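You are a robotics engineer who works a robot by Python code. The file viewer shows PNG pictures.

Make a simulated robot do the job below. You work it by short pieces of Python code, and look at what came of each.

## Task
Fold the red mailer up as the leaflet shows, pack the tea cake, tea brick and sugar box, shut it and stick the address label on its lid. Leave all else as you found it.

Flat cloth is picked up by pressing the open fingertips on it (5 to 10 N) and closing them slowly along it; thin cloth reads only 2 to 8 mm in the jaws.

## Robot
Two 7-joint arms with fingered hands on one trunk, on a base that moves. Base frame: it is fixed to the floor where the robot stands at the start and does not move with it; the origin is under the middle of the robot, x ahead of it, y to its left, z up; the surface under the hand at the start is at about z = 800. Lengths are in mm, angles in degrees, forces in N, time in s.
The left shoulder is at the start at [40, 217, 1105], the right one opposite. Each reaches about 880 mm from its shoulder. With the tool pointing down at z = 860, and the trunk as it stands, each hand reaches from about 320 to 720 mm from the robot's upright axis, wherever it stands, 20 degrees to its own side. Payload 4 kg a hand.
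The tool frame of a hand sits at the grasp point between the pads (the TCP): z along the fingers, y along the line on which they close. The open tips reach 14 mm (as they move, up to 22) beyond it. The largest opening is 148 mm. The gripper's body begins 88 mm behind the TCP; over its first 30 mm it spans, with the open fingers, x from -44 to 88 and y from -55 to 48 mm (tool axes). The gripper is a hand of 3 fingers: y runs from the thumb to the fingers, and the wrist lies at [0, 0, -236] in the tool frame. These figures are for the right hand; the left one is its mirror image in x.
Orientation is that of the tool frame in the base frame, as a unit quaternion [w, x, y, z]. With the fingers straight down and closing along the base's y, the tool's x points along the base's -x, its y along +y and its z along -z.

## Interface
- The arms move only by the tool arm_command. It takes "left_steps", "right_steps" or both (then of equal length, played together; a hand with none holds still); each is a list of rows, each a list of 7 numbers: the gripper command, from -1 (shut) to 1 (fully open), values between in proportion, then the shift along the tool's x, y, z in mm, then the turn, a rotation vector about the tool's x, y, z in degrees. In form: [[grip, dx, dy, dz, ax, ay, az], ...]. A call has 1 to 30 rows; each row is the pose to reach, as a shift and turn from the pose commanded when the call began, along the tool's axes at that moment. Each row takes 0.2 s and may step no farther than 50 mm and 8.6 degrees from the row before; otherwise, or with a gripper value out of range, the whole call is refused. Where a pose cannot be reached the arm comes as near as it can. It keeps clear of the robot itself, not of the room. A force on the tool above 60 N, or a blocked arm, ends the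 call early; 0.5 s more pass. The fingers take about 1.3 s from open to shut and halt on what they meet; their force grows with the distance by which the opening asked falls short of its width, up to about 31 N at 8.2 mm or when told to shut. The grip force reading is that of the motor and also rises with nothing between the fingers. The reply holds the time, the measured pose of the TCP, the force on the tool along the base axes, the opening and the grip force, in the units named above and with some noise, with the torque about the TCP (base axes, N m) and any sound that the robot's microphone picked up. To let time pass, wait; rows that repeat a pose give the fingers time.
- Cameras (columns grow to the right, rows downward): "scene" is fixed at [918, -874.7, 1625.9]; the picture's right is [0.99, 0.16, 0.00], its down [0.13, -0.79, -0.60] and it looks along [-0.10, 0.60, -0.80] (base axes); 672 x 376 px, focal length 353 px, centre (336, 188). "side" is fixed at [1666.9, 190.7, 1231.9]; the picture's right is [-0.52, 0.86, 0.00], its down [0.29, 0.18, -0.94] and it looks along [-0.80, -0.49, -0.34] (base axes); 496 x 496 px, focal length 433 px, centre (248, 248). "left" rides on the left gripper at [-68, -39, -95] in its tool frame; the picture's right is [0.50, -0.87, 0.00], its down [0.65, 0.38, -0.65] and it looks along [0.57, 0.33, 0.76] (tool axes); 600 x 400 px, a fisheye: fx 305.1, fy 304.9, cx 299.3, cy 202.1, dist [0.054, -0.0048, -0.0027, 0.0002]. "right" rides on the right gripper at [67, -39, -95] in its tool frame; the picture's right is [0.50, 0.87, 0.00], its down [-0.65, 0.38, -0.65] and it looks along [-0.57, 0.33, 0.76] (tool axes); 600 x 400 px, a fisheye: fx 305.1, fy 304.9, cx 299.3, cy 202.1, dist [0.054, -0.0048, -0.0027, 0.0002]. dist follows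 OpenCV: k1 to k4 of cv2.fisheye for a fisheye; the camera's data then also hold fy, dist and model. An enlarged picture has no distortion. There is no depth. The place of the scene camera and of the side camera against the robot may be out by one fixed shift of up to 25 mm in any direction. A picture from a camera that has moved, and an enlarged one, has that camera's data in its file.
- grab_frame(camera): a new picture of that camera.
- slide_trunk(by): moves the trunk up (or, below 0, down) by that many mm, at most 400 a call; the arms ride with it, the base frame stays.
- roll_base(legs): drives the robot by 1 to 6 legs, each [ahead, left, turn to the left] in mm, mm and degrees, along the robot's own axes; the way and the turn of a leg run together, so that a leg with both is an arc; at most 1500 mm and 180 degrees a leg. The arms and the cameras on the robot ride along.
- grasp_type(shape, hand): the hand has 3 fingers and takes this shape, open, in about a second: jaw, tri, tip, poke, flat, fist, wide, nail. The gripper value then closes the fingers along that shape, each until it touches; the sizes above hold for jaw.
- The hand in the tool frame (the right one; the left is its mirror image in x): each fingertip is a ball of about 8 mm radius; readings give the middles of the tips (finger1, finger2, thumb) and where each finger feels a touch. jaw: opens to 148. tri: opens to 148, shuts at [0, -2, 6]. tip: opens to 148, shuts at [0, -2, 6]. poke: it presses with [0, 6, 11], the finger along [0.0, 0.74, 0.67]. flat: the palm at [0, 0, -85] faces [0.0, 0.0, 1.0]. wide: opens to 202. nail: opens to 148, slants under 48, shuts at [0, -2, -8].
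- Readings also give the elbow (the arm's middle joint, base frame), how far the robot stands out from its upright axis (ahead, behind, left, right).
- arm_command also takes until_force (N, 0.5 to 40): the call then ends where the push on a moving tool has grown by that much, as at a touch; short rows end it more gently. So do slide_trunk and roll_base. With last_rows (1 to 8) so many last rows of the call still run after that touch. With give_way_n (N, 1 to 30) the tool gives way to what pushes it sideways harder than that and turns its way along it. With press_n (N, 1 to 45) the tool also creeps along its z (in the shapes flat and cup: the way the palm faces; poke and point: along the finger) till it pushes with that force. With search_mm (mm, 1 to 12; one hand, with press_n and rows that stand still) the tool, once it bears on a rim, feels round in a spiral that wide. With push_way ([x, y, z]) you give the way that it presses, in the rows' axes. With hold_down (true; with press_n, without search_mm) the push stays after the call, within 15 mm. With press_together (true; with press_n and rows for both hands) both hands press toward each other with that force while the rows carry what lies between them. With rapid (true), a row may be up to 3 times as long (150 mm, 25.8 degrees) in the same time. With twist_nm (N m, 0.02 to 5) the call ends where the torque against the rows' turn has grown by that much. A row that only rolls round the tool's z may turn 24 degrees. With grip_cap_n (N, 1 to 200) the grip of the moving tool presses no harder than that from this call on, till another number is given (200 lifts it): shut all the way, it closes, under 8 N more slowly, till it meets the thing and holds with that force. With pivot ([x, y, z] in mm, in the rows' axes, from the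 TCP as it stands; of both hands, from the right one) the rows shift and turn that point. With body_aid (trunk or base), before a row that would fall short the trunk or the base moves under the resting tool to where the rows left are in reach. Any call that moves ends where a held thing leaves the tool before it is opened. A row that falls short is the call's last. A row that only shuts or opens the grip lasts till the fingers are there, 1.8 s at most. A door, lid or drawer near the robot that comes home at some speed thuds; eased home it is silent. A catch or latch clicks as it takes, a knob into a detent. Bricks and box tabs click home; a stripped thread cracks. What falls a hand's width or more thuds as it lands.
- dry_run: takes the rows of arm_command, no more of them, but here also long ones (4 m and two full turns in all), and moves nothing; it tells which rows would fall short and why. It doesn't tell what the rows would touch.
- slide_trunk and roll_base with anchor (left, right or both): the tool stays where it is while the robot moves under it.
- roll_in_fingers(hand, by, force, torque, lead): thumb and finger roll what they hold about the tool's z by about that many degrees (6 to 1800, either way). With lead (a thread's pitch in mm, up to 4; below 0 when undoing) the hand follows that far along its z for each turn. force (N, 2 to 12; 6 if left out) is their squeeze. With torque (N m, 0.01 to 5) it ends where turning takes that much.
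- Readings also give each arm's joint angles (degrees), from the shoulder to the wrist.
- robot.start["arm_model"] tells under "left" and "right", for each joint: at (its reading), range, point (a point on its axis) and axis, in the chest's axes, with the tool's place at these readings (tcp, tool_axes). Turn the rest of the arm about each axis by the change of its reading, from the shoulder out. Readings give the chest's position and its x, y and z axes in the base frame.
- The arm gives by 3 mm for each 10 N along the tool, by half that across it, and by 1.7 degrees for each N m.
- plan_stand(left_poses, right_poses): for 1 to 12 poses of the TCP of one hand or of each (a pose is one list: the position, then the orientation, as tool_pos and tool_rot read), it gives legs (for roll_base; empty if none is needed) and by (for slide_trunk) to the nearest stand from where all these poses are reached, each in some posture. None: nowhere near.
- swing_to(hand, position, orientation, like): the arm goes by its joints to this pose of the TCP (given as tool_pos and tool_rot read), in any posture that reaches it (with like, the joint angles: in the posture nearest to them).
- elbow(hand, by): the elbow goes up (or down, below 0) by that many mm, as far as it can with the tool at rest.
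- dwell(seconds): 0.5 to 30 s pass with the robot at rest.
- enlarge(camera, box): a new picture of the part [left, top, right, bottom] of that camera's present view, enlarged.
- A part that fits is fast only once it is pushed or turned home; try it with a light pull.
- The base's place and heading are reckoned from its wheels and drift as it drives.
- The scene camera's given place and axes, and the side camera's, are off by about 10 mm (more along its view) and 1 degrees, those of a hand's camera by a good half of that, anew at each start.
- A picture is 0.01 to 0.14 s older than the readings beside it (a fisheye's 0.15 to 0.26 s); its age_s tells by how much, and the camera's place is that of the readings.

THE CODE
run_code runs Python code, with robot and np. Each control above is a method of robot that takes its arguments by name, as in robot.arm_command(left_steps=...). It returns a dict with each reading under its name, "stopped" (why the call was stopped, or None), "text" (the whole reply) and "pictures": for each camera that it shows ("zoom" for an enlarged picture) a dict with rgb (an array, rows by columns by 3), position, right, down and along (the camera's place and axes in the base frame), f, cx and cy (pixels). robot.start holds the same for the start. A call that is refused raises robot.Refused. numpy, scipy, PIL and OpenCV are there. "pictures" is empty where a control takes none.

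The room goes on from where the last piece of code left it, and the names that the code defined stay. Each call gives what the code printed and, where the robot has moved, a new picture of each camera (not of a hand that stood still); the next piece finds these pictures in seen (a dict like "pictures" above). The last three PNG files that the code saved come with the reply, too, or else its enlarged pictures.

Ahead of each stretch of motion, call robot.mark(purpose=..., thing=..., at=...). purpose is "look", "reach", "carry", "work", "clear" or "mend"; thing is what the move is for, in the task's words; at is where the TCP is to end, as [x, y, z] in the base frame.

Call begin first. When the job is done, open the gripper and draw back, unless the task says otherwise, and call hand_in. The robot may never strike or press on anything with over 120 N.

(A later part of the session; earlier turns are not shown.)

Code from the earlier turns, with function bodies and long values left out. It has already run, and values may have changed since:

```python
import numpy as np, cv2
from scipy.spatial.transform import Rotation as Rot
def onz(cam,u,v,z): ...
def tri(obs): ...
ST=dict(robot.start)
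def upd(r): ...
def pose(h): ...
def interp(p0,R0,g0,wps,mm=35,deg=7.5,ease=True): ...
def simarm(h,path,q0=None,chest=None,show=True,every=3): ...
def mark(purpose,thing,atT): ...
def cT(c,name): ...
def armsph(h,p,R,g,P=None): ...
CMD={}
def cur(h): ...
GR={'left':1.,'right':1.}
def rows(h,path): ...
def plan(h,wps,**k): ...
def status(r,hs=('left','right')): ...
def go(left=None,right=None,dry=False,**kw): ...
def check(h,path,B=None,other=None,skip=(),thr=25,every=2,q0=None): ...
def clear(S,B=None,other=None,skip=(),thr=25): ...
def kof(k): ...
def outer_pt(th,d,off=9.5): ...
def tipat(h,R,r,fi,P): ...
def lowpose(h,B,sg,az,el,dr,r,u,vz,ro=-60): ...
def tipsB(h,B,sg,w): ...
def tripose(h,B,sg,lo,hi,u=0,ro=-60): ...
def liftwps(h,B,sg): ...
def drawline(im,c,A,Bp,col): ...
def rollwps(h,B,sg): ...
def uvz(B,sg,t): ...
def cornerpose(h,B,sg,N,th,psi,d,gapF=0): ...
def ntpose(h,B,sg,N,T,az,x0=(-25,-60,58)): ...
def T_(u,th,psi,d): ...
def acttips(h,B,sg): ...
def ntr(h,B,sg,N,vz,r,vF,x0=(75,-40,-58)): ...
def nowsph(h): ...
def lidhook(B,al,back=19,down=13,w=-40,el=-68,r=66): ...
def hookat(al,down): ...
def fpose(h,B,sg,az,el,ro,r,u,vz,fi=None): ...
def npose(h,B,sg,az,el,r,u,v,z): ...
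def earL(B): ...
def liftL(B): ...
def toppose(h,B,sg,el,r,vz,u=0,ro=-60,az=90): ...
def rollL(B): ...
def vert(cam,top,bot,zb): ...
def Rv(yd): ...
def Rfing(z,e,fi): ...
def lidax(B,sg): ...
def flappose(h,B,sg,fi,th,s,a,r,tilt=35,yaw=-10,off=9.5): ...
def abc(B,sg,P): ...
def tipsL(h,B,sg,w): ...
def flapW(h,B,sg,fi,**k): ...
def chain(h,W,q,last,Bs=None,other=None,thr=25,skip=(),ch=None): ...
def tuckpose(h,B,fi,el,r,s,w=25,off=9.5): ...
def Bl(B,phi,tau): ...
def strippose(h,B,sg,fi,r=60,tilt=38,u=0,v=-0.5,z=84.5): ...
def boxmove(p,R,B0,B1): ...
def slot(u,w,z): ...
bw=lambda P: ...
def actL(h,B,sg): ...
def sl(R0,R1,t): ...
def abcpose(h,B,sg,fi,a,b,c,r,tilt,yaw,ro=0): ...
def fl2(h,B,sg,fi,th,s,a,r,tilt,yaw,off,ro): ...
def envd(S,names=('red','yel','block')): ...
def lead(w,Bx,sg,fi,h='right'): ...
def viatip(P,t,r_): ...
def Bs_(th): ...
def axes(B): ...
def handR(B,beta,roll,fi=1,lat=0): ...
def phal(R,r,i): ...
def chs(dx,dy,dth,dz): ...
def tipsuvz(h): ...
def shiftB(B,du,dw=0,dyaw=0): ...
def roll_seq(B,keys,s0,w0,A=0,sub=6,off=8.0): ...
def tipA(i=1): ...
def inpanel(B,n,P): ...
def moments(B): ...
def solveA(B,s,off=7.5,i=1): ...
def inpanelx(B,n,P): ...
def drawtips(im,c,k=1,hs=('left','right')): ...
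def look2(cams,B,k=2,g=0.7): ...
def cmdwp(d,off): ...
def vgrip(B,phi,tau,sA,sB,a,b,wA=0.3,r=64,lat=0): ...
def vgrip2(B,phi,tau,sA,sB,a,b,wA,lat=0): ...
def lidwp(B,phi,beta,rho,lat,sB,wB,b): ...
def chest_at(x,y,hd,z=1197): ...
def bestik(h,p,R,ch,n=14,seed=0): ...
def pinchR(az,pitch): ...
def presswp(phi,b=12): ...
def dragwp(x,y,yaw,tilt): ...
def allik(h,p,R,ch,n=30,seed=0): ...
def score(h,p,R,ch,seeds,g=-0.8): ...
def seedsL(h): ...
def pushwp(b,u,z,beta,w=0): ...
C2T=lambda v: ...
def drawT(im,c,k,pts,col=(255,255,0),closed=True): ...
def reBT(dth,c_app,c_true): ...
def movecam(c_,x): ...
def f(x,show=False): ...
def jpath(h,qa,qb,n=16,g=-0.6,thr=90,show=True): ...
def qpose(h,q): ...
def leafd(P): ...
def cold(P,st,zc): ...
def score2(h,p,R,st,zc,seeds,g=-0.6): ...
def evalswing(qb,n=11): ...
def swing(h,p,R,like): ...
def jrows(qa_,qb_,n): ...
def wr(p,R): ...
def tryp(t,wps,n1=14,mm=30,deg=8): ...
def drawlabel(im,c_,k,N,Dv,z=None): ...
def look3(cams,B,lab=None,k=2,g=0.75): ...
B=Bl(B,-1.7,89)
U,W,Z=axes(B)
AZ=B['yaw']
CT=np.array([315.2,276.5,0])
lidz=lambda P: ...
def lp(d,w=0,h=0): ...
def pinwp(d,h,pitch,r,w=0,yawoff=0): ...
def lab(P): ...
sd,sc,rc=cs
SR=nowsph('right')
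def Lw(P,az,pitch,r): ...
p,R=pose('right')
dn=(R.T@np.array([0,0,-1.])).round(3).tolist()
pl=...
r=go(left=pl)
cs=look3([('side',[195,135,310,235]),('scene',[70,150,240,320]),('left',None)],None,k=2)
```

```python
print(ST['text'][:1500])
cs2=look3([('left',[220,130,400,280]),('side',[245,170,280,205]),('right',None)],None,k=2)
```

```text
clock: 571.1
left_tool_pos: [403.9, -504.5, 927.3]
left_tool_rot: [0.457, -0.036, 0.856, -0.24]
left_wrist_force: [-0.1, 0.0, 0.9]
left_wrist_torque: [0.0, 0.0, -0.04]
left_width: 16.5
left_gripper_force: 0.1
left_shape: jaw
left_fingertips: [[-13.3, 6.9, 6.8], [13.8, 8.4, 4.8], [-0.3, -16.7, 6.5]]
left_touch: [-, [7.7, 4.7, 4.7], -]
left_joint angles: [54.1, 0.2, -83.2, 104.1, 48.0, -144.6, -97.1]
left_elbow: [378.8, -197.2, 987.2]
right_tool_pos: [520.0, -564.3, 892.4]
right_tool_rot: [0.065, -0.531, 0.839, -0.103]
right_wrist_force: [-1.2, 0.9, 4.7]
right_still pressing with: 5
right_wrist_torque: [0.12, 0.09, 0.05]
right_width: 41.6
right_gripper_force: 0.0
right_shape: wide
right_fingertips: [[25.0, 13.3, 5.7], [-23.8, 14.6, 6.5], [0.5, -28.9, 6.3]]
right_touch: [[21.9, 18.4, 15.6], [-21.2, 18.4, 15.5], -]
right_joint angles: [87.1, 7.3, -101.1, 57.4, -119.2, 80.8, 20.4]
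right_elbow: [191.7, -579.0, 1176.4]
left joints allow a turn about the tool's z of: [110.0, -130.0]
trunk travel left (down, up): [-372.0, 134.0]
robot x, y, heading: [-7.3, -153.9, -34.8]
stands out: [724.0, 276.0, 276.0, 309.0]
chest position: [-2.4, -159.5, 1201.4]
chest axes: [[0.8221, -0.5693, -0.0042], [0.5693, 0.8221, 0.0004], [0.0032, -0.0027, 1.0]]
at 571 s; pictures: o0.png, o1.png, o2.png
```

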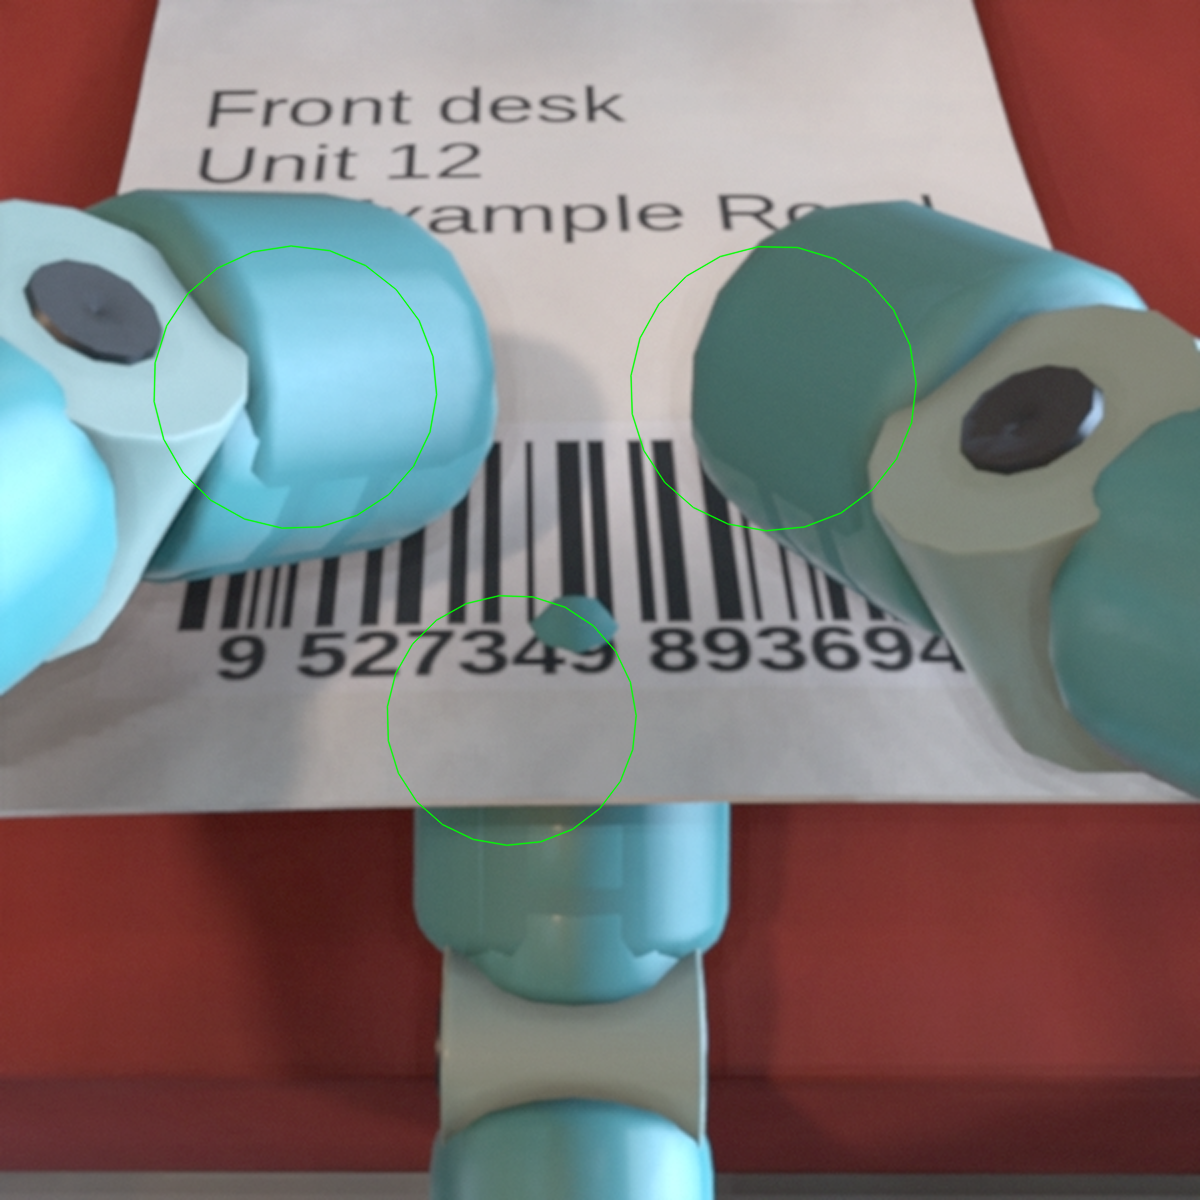

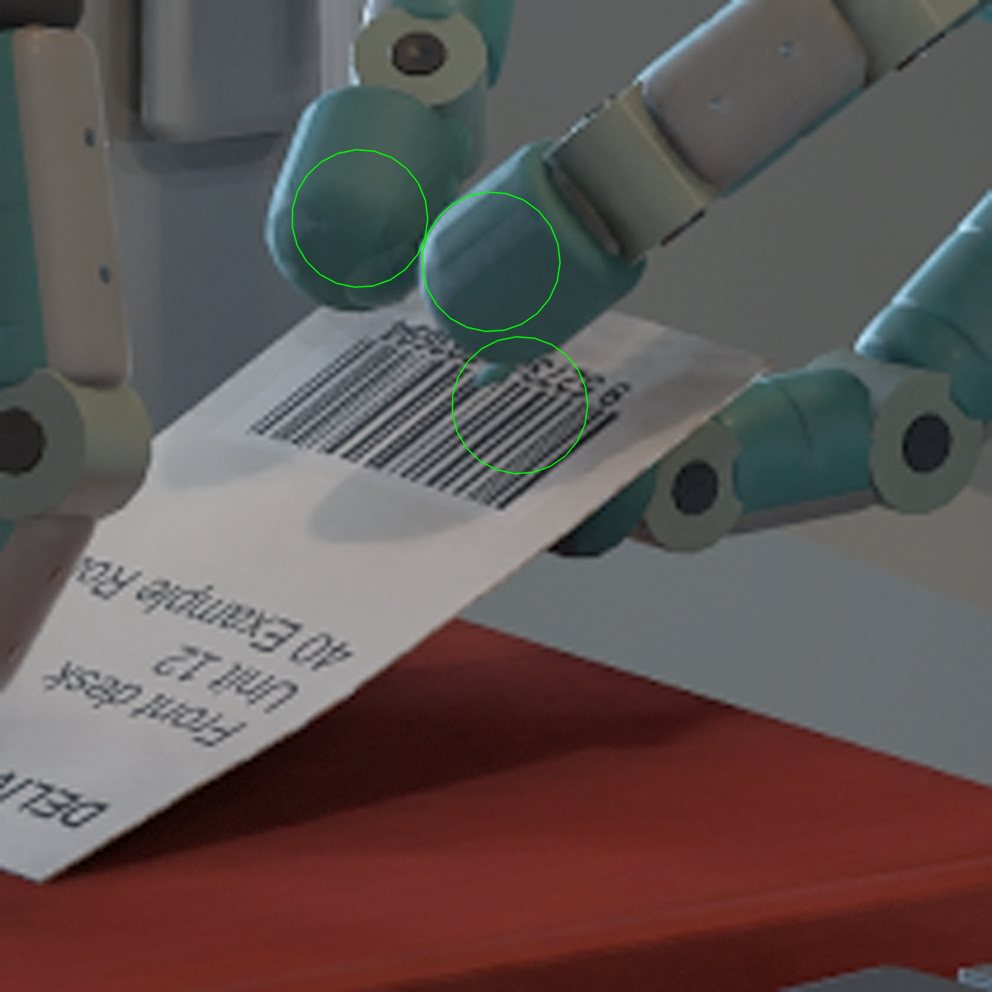

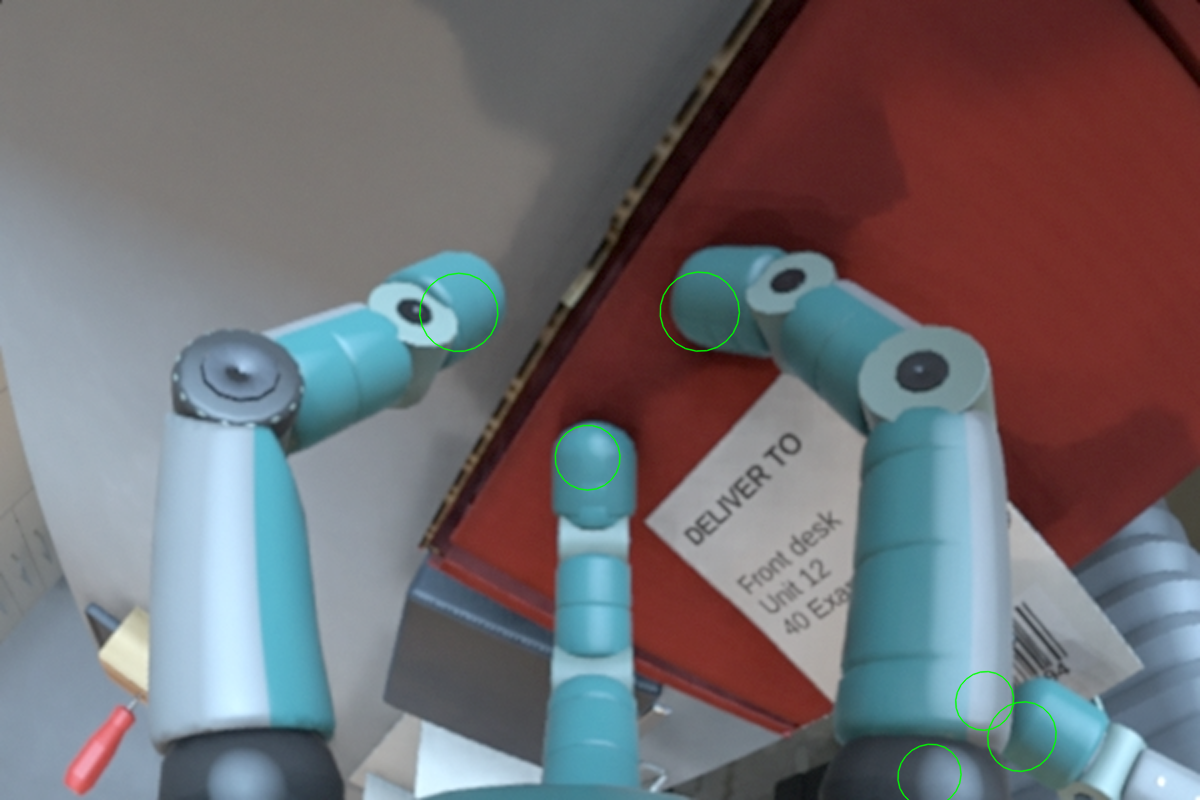

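```python
sd2,sc2,lc2=cs
prs=[((769,199),(749,182),880),((375,528),(358,509),880),((998,400),(977,384),802),((969,341),(948,318),880),((575,708),(558,684),880)]
A=np.array([onz(sc,a[0]/2,a[1]/2,z) for a,b,z in prs]);Bn=np.array([onz(sc2,b[0]/2,b[1]/2,z) for a,b,z in prs]);print(A.round(1),(Bn-A).round(1))
for a,b,a2,b2 in (((753,630),(769,199),(797,625),(749,182)),((49,563),(575,708),(90,560),(558,684))):
    P0,_=tri([(sd,a[0]/2,a[1]/2),(sc,b[0]/2,b[1]/2)]);P1,rs=tri([(sd2,a2[0]/2,a2[1]/2),(sc2,b2[0]/2,b2[1]/2)]);print(P0.round(1),(P1-P0).round(1),rs.round(1))
a0=A[:,:2].mean(0);b0=Bn[:,:2].mean(0);X=A[:,:2]-a0;Y=Bn[:,:2]-b0
ang=np.degrees(np.arctan2((X[:,0]*Y[:,1]-X[:,1]*Y[:,0]).sum(),(X*Y).sum()));print('shift',b0-a0,'ang',ang)
print(B)
```

```text
[[389.4 171.9 880. ]
 [395.9 416.8 880. ]
 [234.9 173.6 802. ]
 [227.7 176.4 880. ]
 [239.6 418.7 880. ]] [[18.9 -1.8  0. ]
 [16.1 -1.4 -0. ]
 [17.5 -0.9  0. ]
 [19.7 -4.1  0. ]
 [15.9 -2.7  0. ]]
[393.4 170.5 875.9] [19.4 -2.  -0.4] [0.4 0.4]
[238.8 419.8 875.8] [16.7 -2.8 -0.6] [2.7 2.7]
shift [17.6 -2.2] ang 0.5577728220569527
{'x': np.float64(314.8641755644023), 'y': np.float64(295.6258802301902), 'yaw': np.float64(178.42543132807793), 'front': np.float64(86.39783028384642), 'rear': 89.5, 'lid': 92.2, 'tuck': 89, 'earFp': 90, 'earFm': 90, 'earRp': 90, 'earRm': 90, 'dustp': 90, 'dustm': 92, 'sidep': 90, 'sidem': 90, 's1p': 90, 's1m': 90, 's2p': 90, 's2m': 90}
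at 571 s; pictures: none, as the robot has not moved
```

```python
Bold=dict(B);off=CT-np.array([B['x'],B['y'],0]);du,dw=off@U,off@W
B=dict(B,x=B['x']+17.6,y=B['y']-2.2,yaw=B['yaw']+0.56)
Rz_=Rot.from_euler('z',0.56,degrees=True).as_matrix();U=Rz_@U;W=Rz_@W;AZ=AZ+0.56
CT=np.array([B['x'],B['y'],0])+U*du+W*dw;print(CT,U,W,AZ,du,dw)
print('farR side/left',lab(tri([(sd2,443/2,634/2),(lc2,493/2,202/2)])[0]),'side on lid',lab(onz(sd2,443/2,634/2,874.5)))
print('farL scene on lid',lab(onz(sc2,697/2,456/2,874.5)))
print('left cam on lid',lab(onz(lc2,493/2,202/2,874.5)),lab(onz(lc2,724/2,201/2,874.5)),' right cam',lab(onz(cs2[2],646/2,521/2,874.5)))
for h in ('left','right'):
    p,R=pose(h);print(h,lab(p),[lab(p+R@np.array(t)) for t in ST[h+'_fingertips']])
S=nowsph('left');print(clear(S,B,nowsph('right'),('leaflet','shelves'),80))
```

```text
[333.  274.3   0. ] [ 1. -0.  0.] [-0. -1.  0.] 178.98543132807794 0.8612375861560959 19.10943072023123
farR side/left [24.5 35.7 -0.3] side on lid [23.9 39.6 -0.2]
farL scene on lid [ 22.1 -26.8  -0.2]
left cam on lid [22.6 34.8 -0.2] [ 21.5 -41.6  -0.2]  right cam [23.2 34.2 -0.2]
left [114.7  -0.4  49.9] [array([104.9,  12.2,  54.1]), array([118. ,  -0. ,  33.3]), array([105.1, -14.8,  54.8])]
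right [-15.7  -6.   18.8] [array([ -4. , -30.9,   9.8]), array([-3.4, 17.9,  8.6]), array([-45.3,  -6.8,  20.6])]
rear/f1:19 lid/f1:19 other:fore/cam:53
at 571 s; pictures: none, as the robot has not moved
```

```python
CMD.pop('right',None)
gL=GR['left'];RL=pinchR(AZ,28)
pr=plan('right',[pinwp(0,30,76,29,-4),pinwp(12,42,76,29,-3),pinwp(30,42,76,29,-3)],mm=9,deg=6)
pl=plan('left',[(lp(114,-1,56),RL,gL),(lp(102,-1.2,57),RL,gL),(lp(91.5,-1.5,55),RL,gL),(lp(90.5,-1.5,49),RL,gL)],mm=6,deg=3)
pl=[cur('left')]*2+pl
print(len(pl),len(pr))
pr=pr+[pr[-1]]*(len(pl)-len(pr)) if len(pl)>len(pr) else pr
ol=simarm('left',pl,show=False);SL=armsph('left',*pl[-1],ol[-1][2])
o=check('right',pr,B,SL,skip=('leaflet','shelves','wall'),thr=50,every=2)
```

```text
9 9
0 [261. 281. 898.] [  87.    7. -101.   56. -119.   81.   19.] elb [ 552.  423. 1178.]  lid/tip1:7 tuck/tip2:12 front/tip2:18 other:th/body:47
2 [262. 280. 915.] [  89.    7. -101.   57. -118.   82.   19.] elb [ 552.  426. 1189.]  lid/tip1:24 tuck/tip2:28 front/tip2:31
4 [267. 279. 930.] [  90.    8. -101.   60. -118.   84.   19.] elb [ 554.  432. 1200.]  lid/tip1:39 tuck/tip1:44 front/tip2:46
6 [281. 278. 937.] [  92.   10. -101.   66. -119.   84.   23.] elb [ 557.  446. 1207.]  other:tip2/f2:43 lid/tip1:45
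8 [294. 278. 937.] [  92.   12. -101.   70. -120.   85.   26.] elb [ 561.  456. 1209.]  other:tip2/f2:32 lid/tip1:45
at 571 s; pictures: none, as the robot has not moved
```

```python
mark('mend','address label',lp(90.5,-1.5,49))
r=go(left=pl,right=pr)
for h in ('left','right'):
    p,R=pose(h);print(h,lab(p),[lab(p+R@np.array(t)) for t in ST[h+'_fingertips']])
cs=look3([('side',[215,150,300,225]),('scene',[70,150,240,320]),('left',None)],None,k=2)
```

```text
t=573.4 stopped: None [] {'left_touch': [None, [8.3, 3.3, 5.5], None]}
  left p [367.6 275.  925.2] z [-88.   1. -47.] F [-0.2 -0.3  0. ] M [-0.02, -0.01, -0.02] w 16.2 gf 0.1 q [  57.    1.  -84.  101.   47. -139.  -99.] elb [ 528.   -1. 1006.]
  right p [293.6 278.7 934.9] z [-24.   1. -97.] F [-0.1 -0.   0.3] M [0.01, -0.01, 0.02] w 40.8 gf 0.2 q [  92.   12. -101.   72. -120.   85.   27.] elb [ 563.  458. 1211.]
left [91.4 -1.3 48.5] [array([81.7, 11.4, 52.7]), array([93.7, -1.3, 31.4]), array([ 81.6, -15.6,  53.3])]
right [17.3 -3.6 60.4] [array([ 31.2, -27.9,  50. ]), array([30.6, 23.1, 50.5]), array([-12.3,  -4.2,  62. ])]
at 573 s; pictures: scene, right, left, side, o0.png, o1.png, o2.png
```

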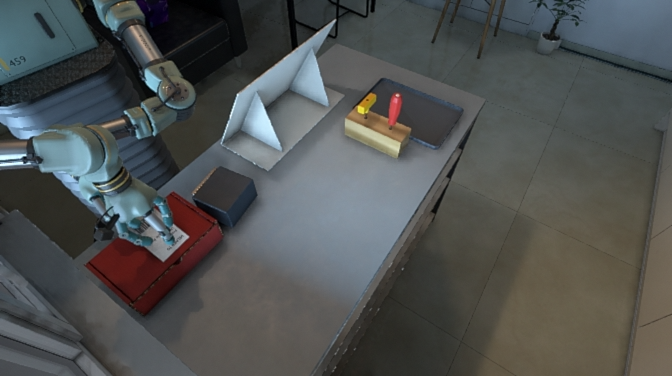

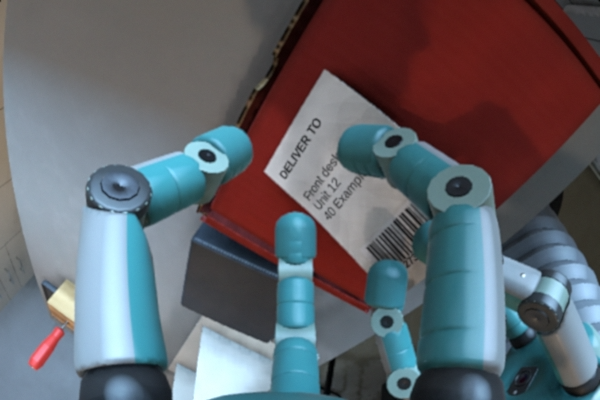

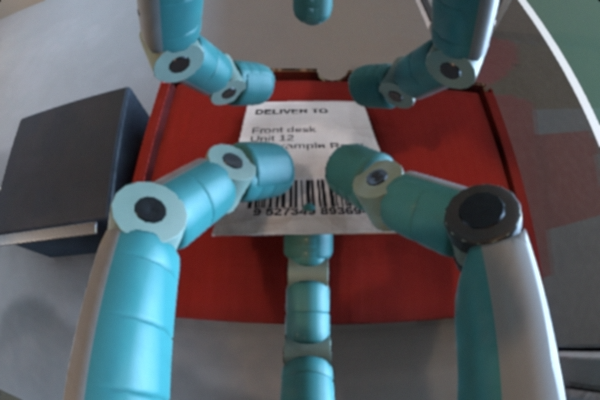

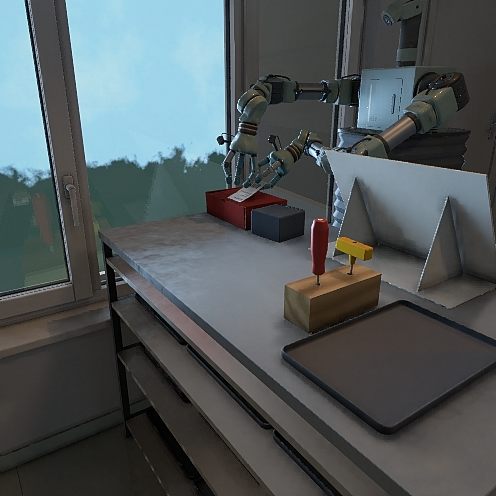

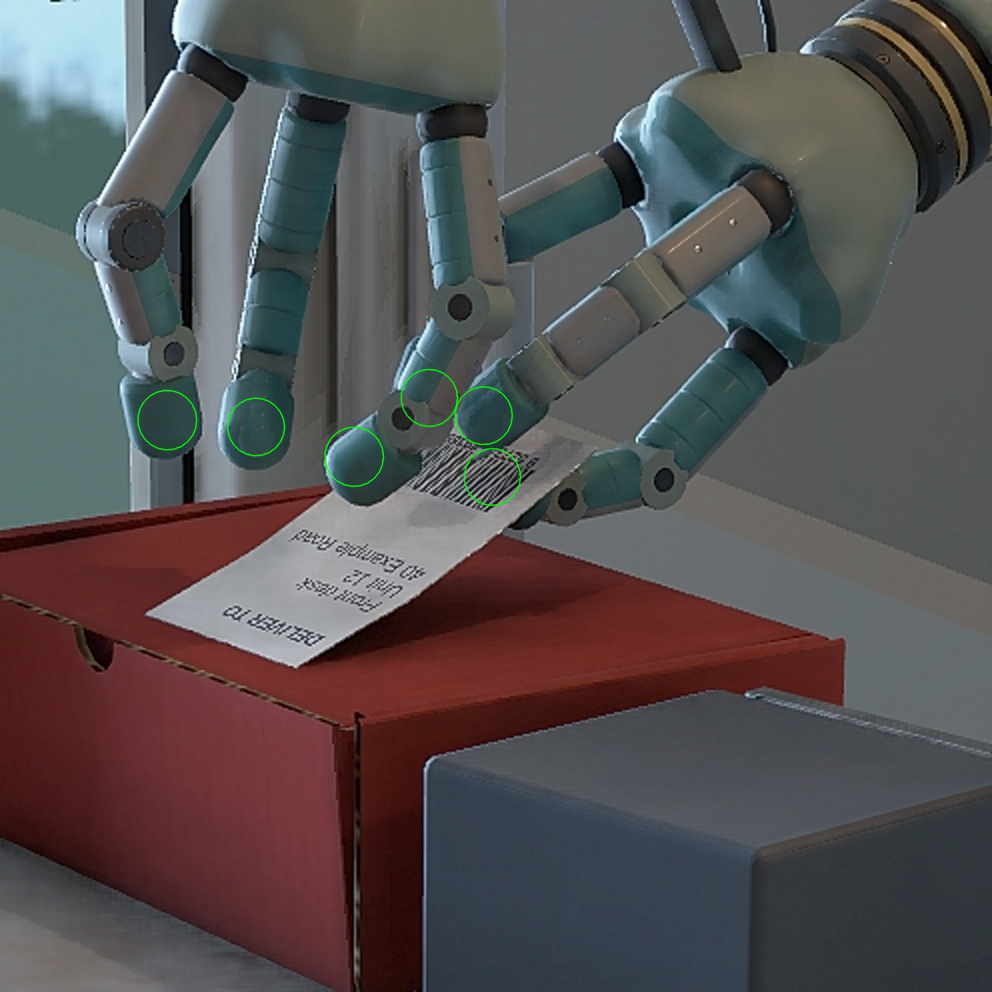

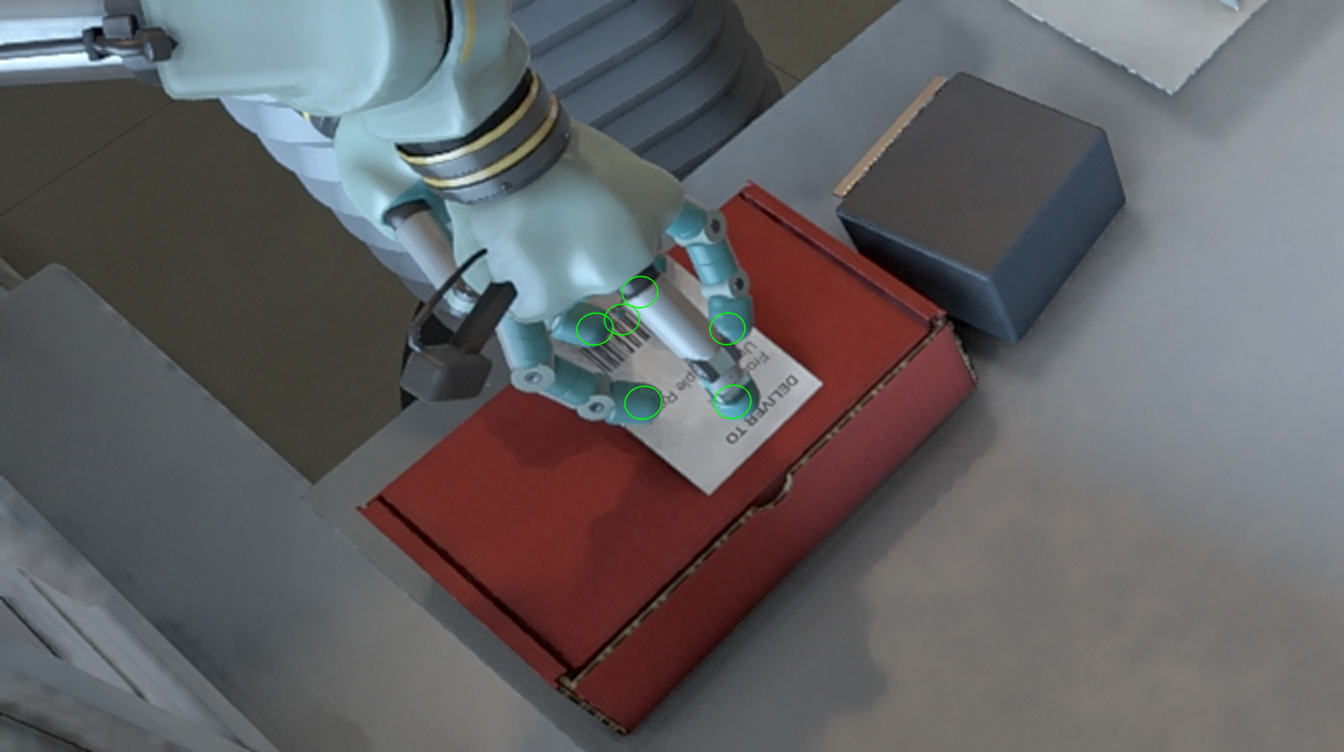

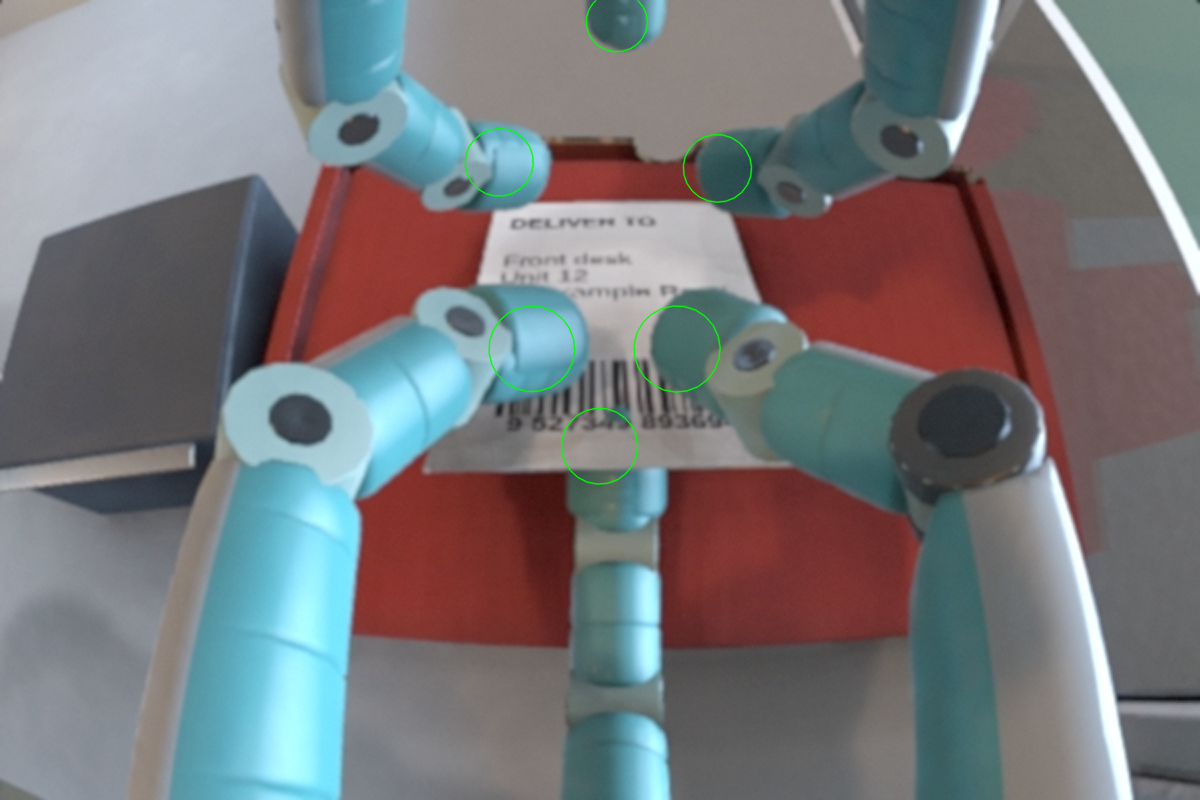

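```python
sd,sc,lc=cs
for nm,a,b in (('farL',(145,614),(708,493)),('farR',(297,666),(822,384))):
    P,res=tri([(sd,a[0]/2,a[1]/2),(sc,b[0]/2,b[1]/2)]);print(nm,lab(P),res.round(1))
rc=cT(seen['right'],'right')
print('nearR',lab(tri([(sd,593/2,443/2),(lc,425/2,471/2)])[0]))
print('right cam',lab(onz(rc,326,69,874.5)),lab(onz(rc,264,171,874.5)))
print('box corners',[onz(sc,b[0]/2,b[1]/2,880).round(1) for b in ((749,182),(358,509))])
```

```text
farL [  0.6 -37.3  -0.4] [0.8 0.8]
farR [ 2.2 38.4 -0.4] [0. 0.]
nearR [104.5  31.4  45. ]
right cam [  0.9 -43.    0.5] [ 1.9 32.8  0.4]
box corners [array([408.3, 170.1, 880. ]), array([412. , 415.4, 880. ])]
at 573 s; pictures: none, as the robot has not moved
```

```python
W0=-5
pr=plan('right',[pinwp(30,5,76,29,W0)],mm=8,deg=6)
pl=plan('left',[(lp(92.5,-1.3,36.5),RL,gL)],mm=3,deg=3)
mark('work','address label',pinwp(30,0,76,29,W0)[0])
r=go(right=pr,left=pl)
p,R=pose('right');dn=(R.T@np.array([0,0,-1.])).round(3).tolist()
r=upd(robot.arm_command(right_steps=[[float(GR['right']),0,0,0,0,0,0]]*9,press_n=8,hold_down=True,push_way=dn));status(r,['right','left']);CMD.pop('right',None)
for h in ('left','right'):
    p,R=pose(h);print(h,lab(p),[lab(p+R@np.array(t)) for t in ST[h+'_fingertips']])
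print(r['text'][:200], ST.get('right_mean force'))
cs=look3([('side',[215,150,300,225]),('scene',[70,150,240,320]),('left',None)],None,k=2)
```

```text
t=575.2 stopped: None [] {'left_touch': [None, [7.4, 4.7, 5.9], None]}
  left p [369.7 275.8 912.6] z [-88.   1. -47.] F [ 0.1 -0.4  0.3] M [0.01, -0.02, -0.02] w 15.5 gf 0.1 q [  57.    1.  -86.  100.   46. -137.  -98.] elb [ 529.   -3. 1004.]
  right p [293.8 280.1 897.1] z [-24.   1. -97.] F [-0.3  0.3  0.5] M [-0.01, -0.0, -0.01] w 40.8 gf 0.0 q [  89.   12. -102.   71. -122.   82.   28.] elb [ 564.  457. 1187.]
t=577.2 stopped: None [] {'left_touch': [None, [8.1, 4.2, 6.2], None], 'right_touch': [[22.2, 17.8, 14.3], [-20.7, 17.9, 14.0], None]}
  right p [294.9 280.6 893.2] z [-24.   0. -97.] F [ 0.2 -0.5  8.1] M [-0.02, -0.14, 0.03] w 43.0 gf 0.0 q [  88.   12. -102.   70. -122.   81.   28.] elb [ 560.  456. 1184.]
  left p [370.2 275.9 913. ] z [-88.   1. -47.] F [-0.5  0.7 -0.8] M [0.01, 0.01, 0.01] w 15.7 gf 0.2 q [  57.    1.  -86.  100.   46. -137.  -98.] elb [ 529.   -3. 1004.]
left [93.9 -2.2 36.2] [array([84.2, 10.4, 40.5]), array([95.8, -2.1, 19.2]), array([ 84.1, -16.5,  41. ])]
right [18.6 -5.6 18.6] [array([ 31.3, -31. ,  10. ]), array([31.4, 18.7,  9.9]), array([-11. ,  -6.1,  20.2])]
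clock: 577.2
left_tool_pos: [422.0, -514.9, 913.0]
left_tool_rot: [0.459, -0.04, 0.855, -0.236]
left_wrist_force: [0.2, -0.8, -0.8]
left_mean force: [0.14, -0.22, 0.09]
left_wrist_torque: [-0.01, -0.0 [-0.77, 0.39, 5.75]
at 577 s; pictures: scene, right, left, side, o0.png, o1.png, o2.png
```

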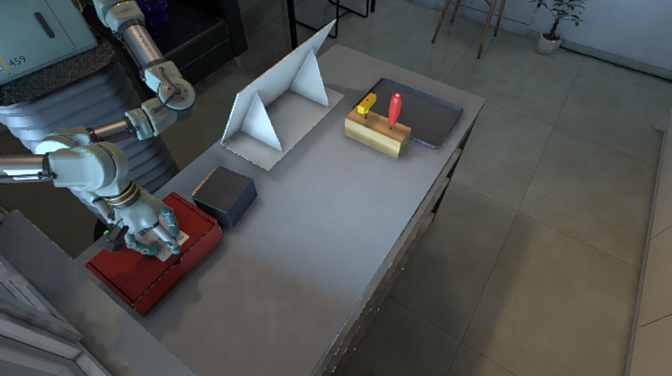

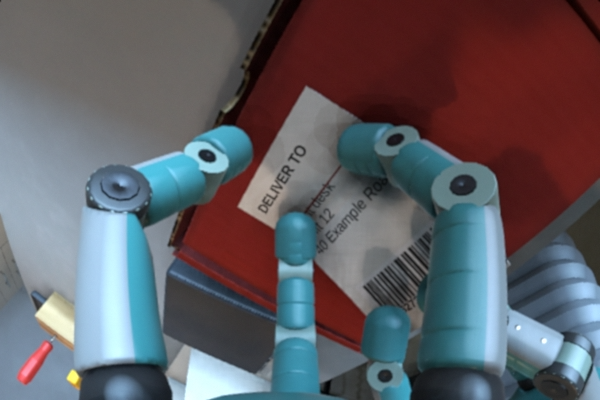

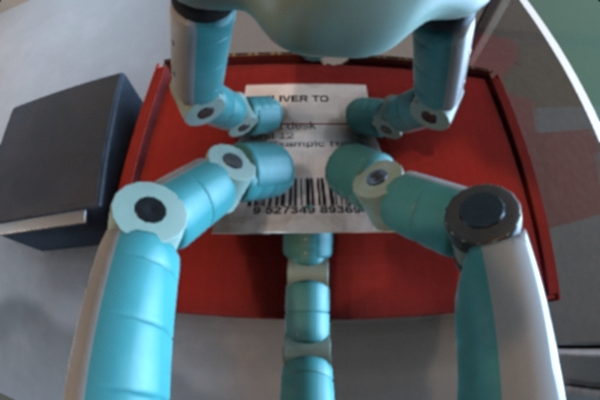

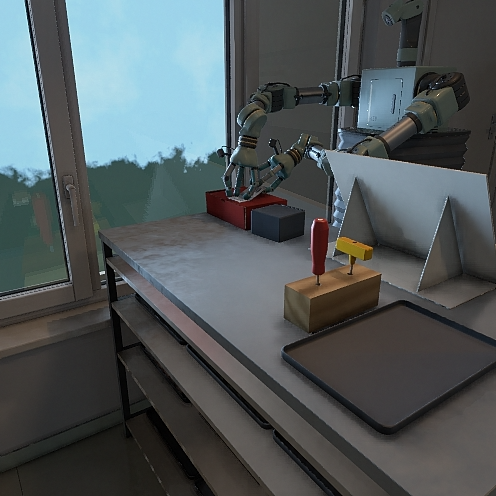

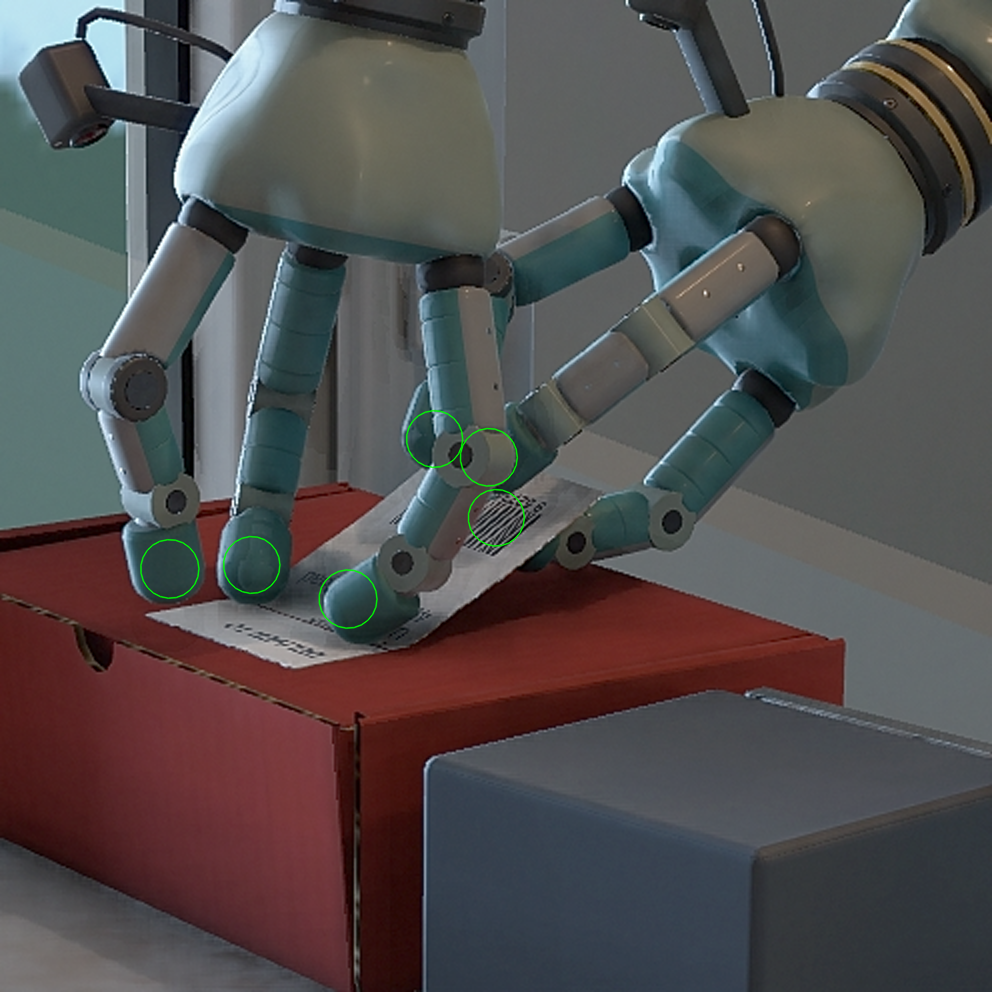

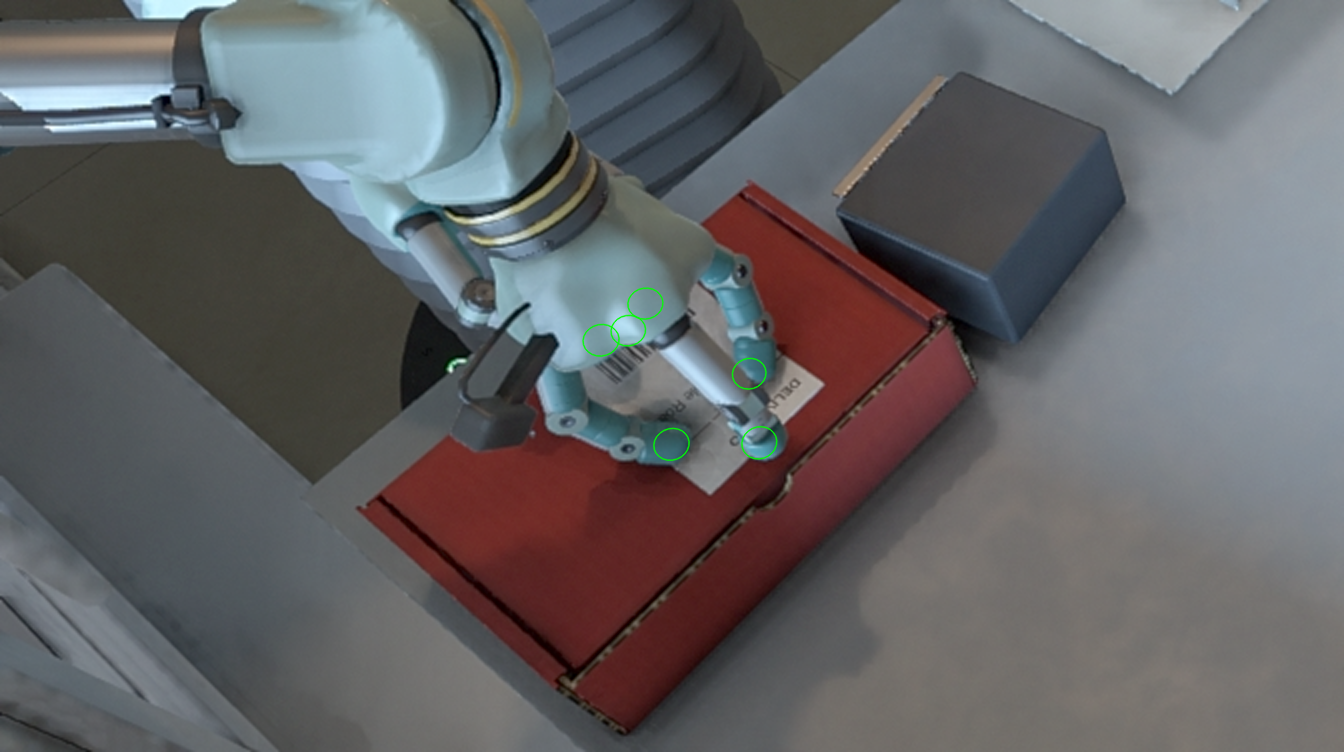

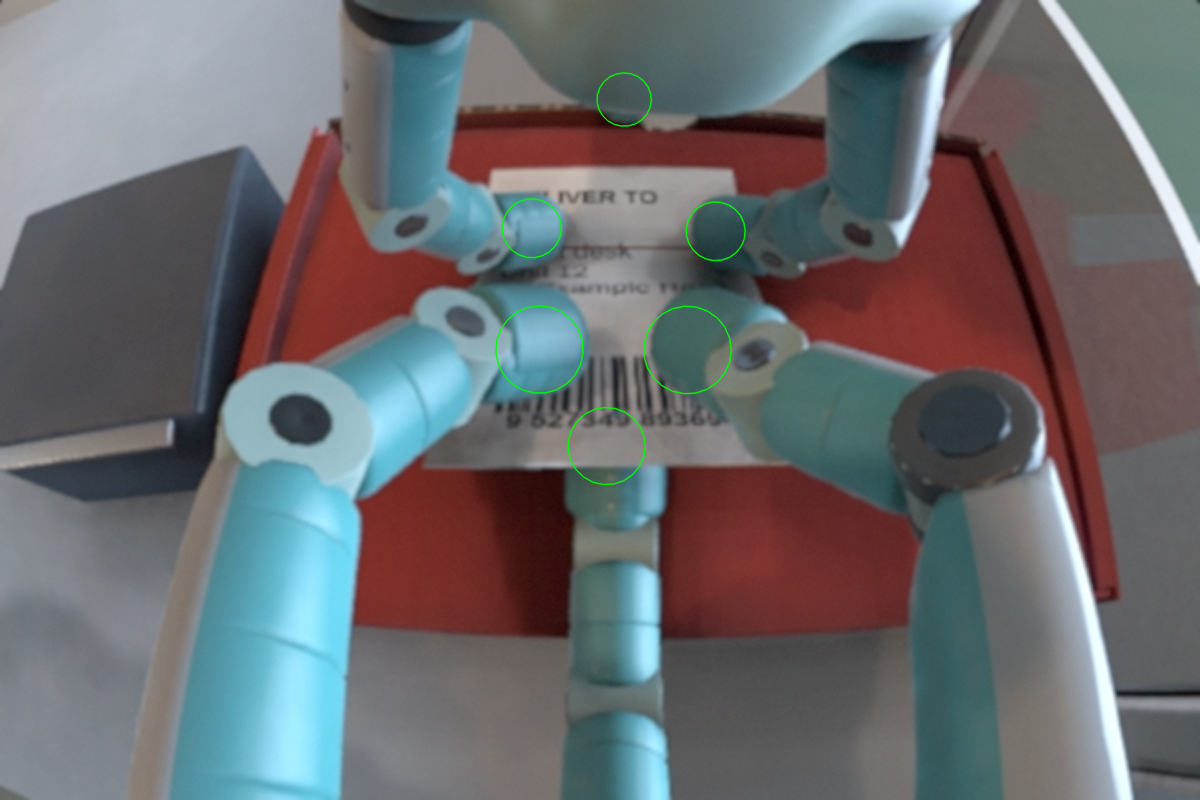

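```python
pl=plan('left',[(lp(112,-1.3,36.5),RL,gL)],mm=1.5,deg=3,ease=False)
mark('clear','address label',lp(112,-1.3,36.5))
r=go(left=pl,until_force=4)
status(r,['right'])
for h in ('left','right'):
    p,R=pose(h);print(h,lab(p),[lab(p+R@np.array(t)) for t in ST[h+'_fingertips']])
cs=look3([('side',[215,150,300,225]),('scene',[70,150,240,320]),('left',None)],None,k=2)
```

```text
t=579.0 stopped: stopped in row 7 (left hand): the force on the tool changed by as much as was asked; the commanded pose now lies on the row's line, as far along as the tool got [] {'right_touch': [[21.4, 19.9, 14.7], [-22.2, 18.3, 14.7], None]}
  left p [375.2 274.1 914.2] z [-88.   1. -47.] F [ 0.1 -0.5  0.4] M [0.0, 0.0, 0.0] w 15.7 gf 0.2 q [  56.    1.  -86.  101.   46. -138.  -98.] elb [533.  -2. 995.]
t=579.0 stopped: stopped in row 7 (left hand): the force on the tool changed by as much as was asked; the commanded pose now lies on the row's line, as far along as the tool got [] {'right_touch': [[21.4, 19.9, 14.7], [-22.2, 18.3, 14.7], None]}
  right p [294.5 280.6 893.5] z [-24.   1. -97.] F [0.1 1.7 5.5] M [-0.01, -0.1, 0.01] w 42.2 gf 0.0 q [  88.   12. -102.   70. -122.   82.   28.] elb [ 561.  455. 1183.]
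left [99.  -0.5 37.2] [array([89.3, 12.1, 41.5]), array([101.1,   0.6,  20.8]), array([ 89.3, -14.8,  42.1])]
right [18.2 -5.6 18.9] [array([ 31. , -31.1,   8.8]), array([31.3, 19.2,  9.4]), array([-11.4,  -6.2,  20.6])]
at 579 s; pictures: scene, left, side, o0.png, o1.png, o2.png
```

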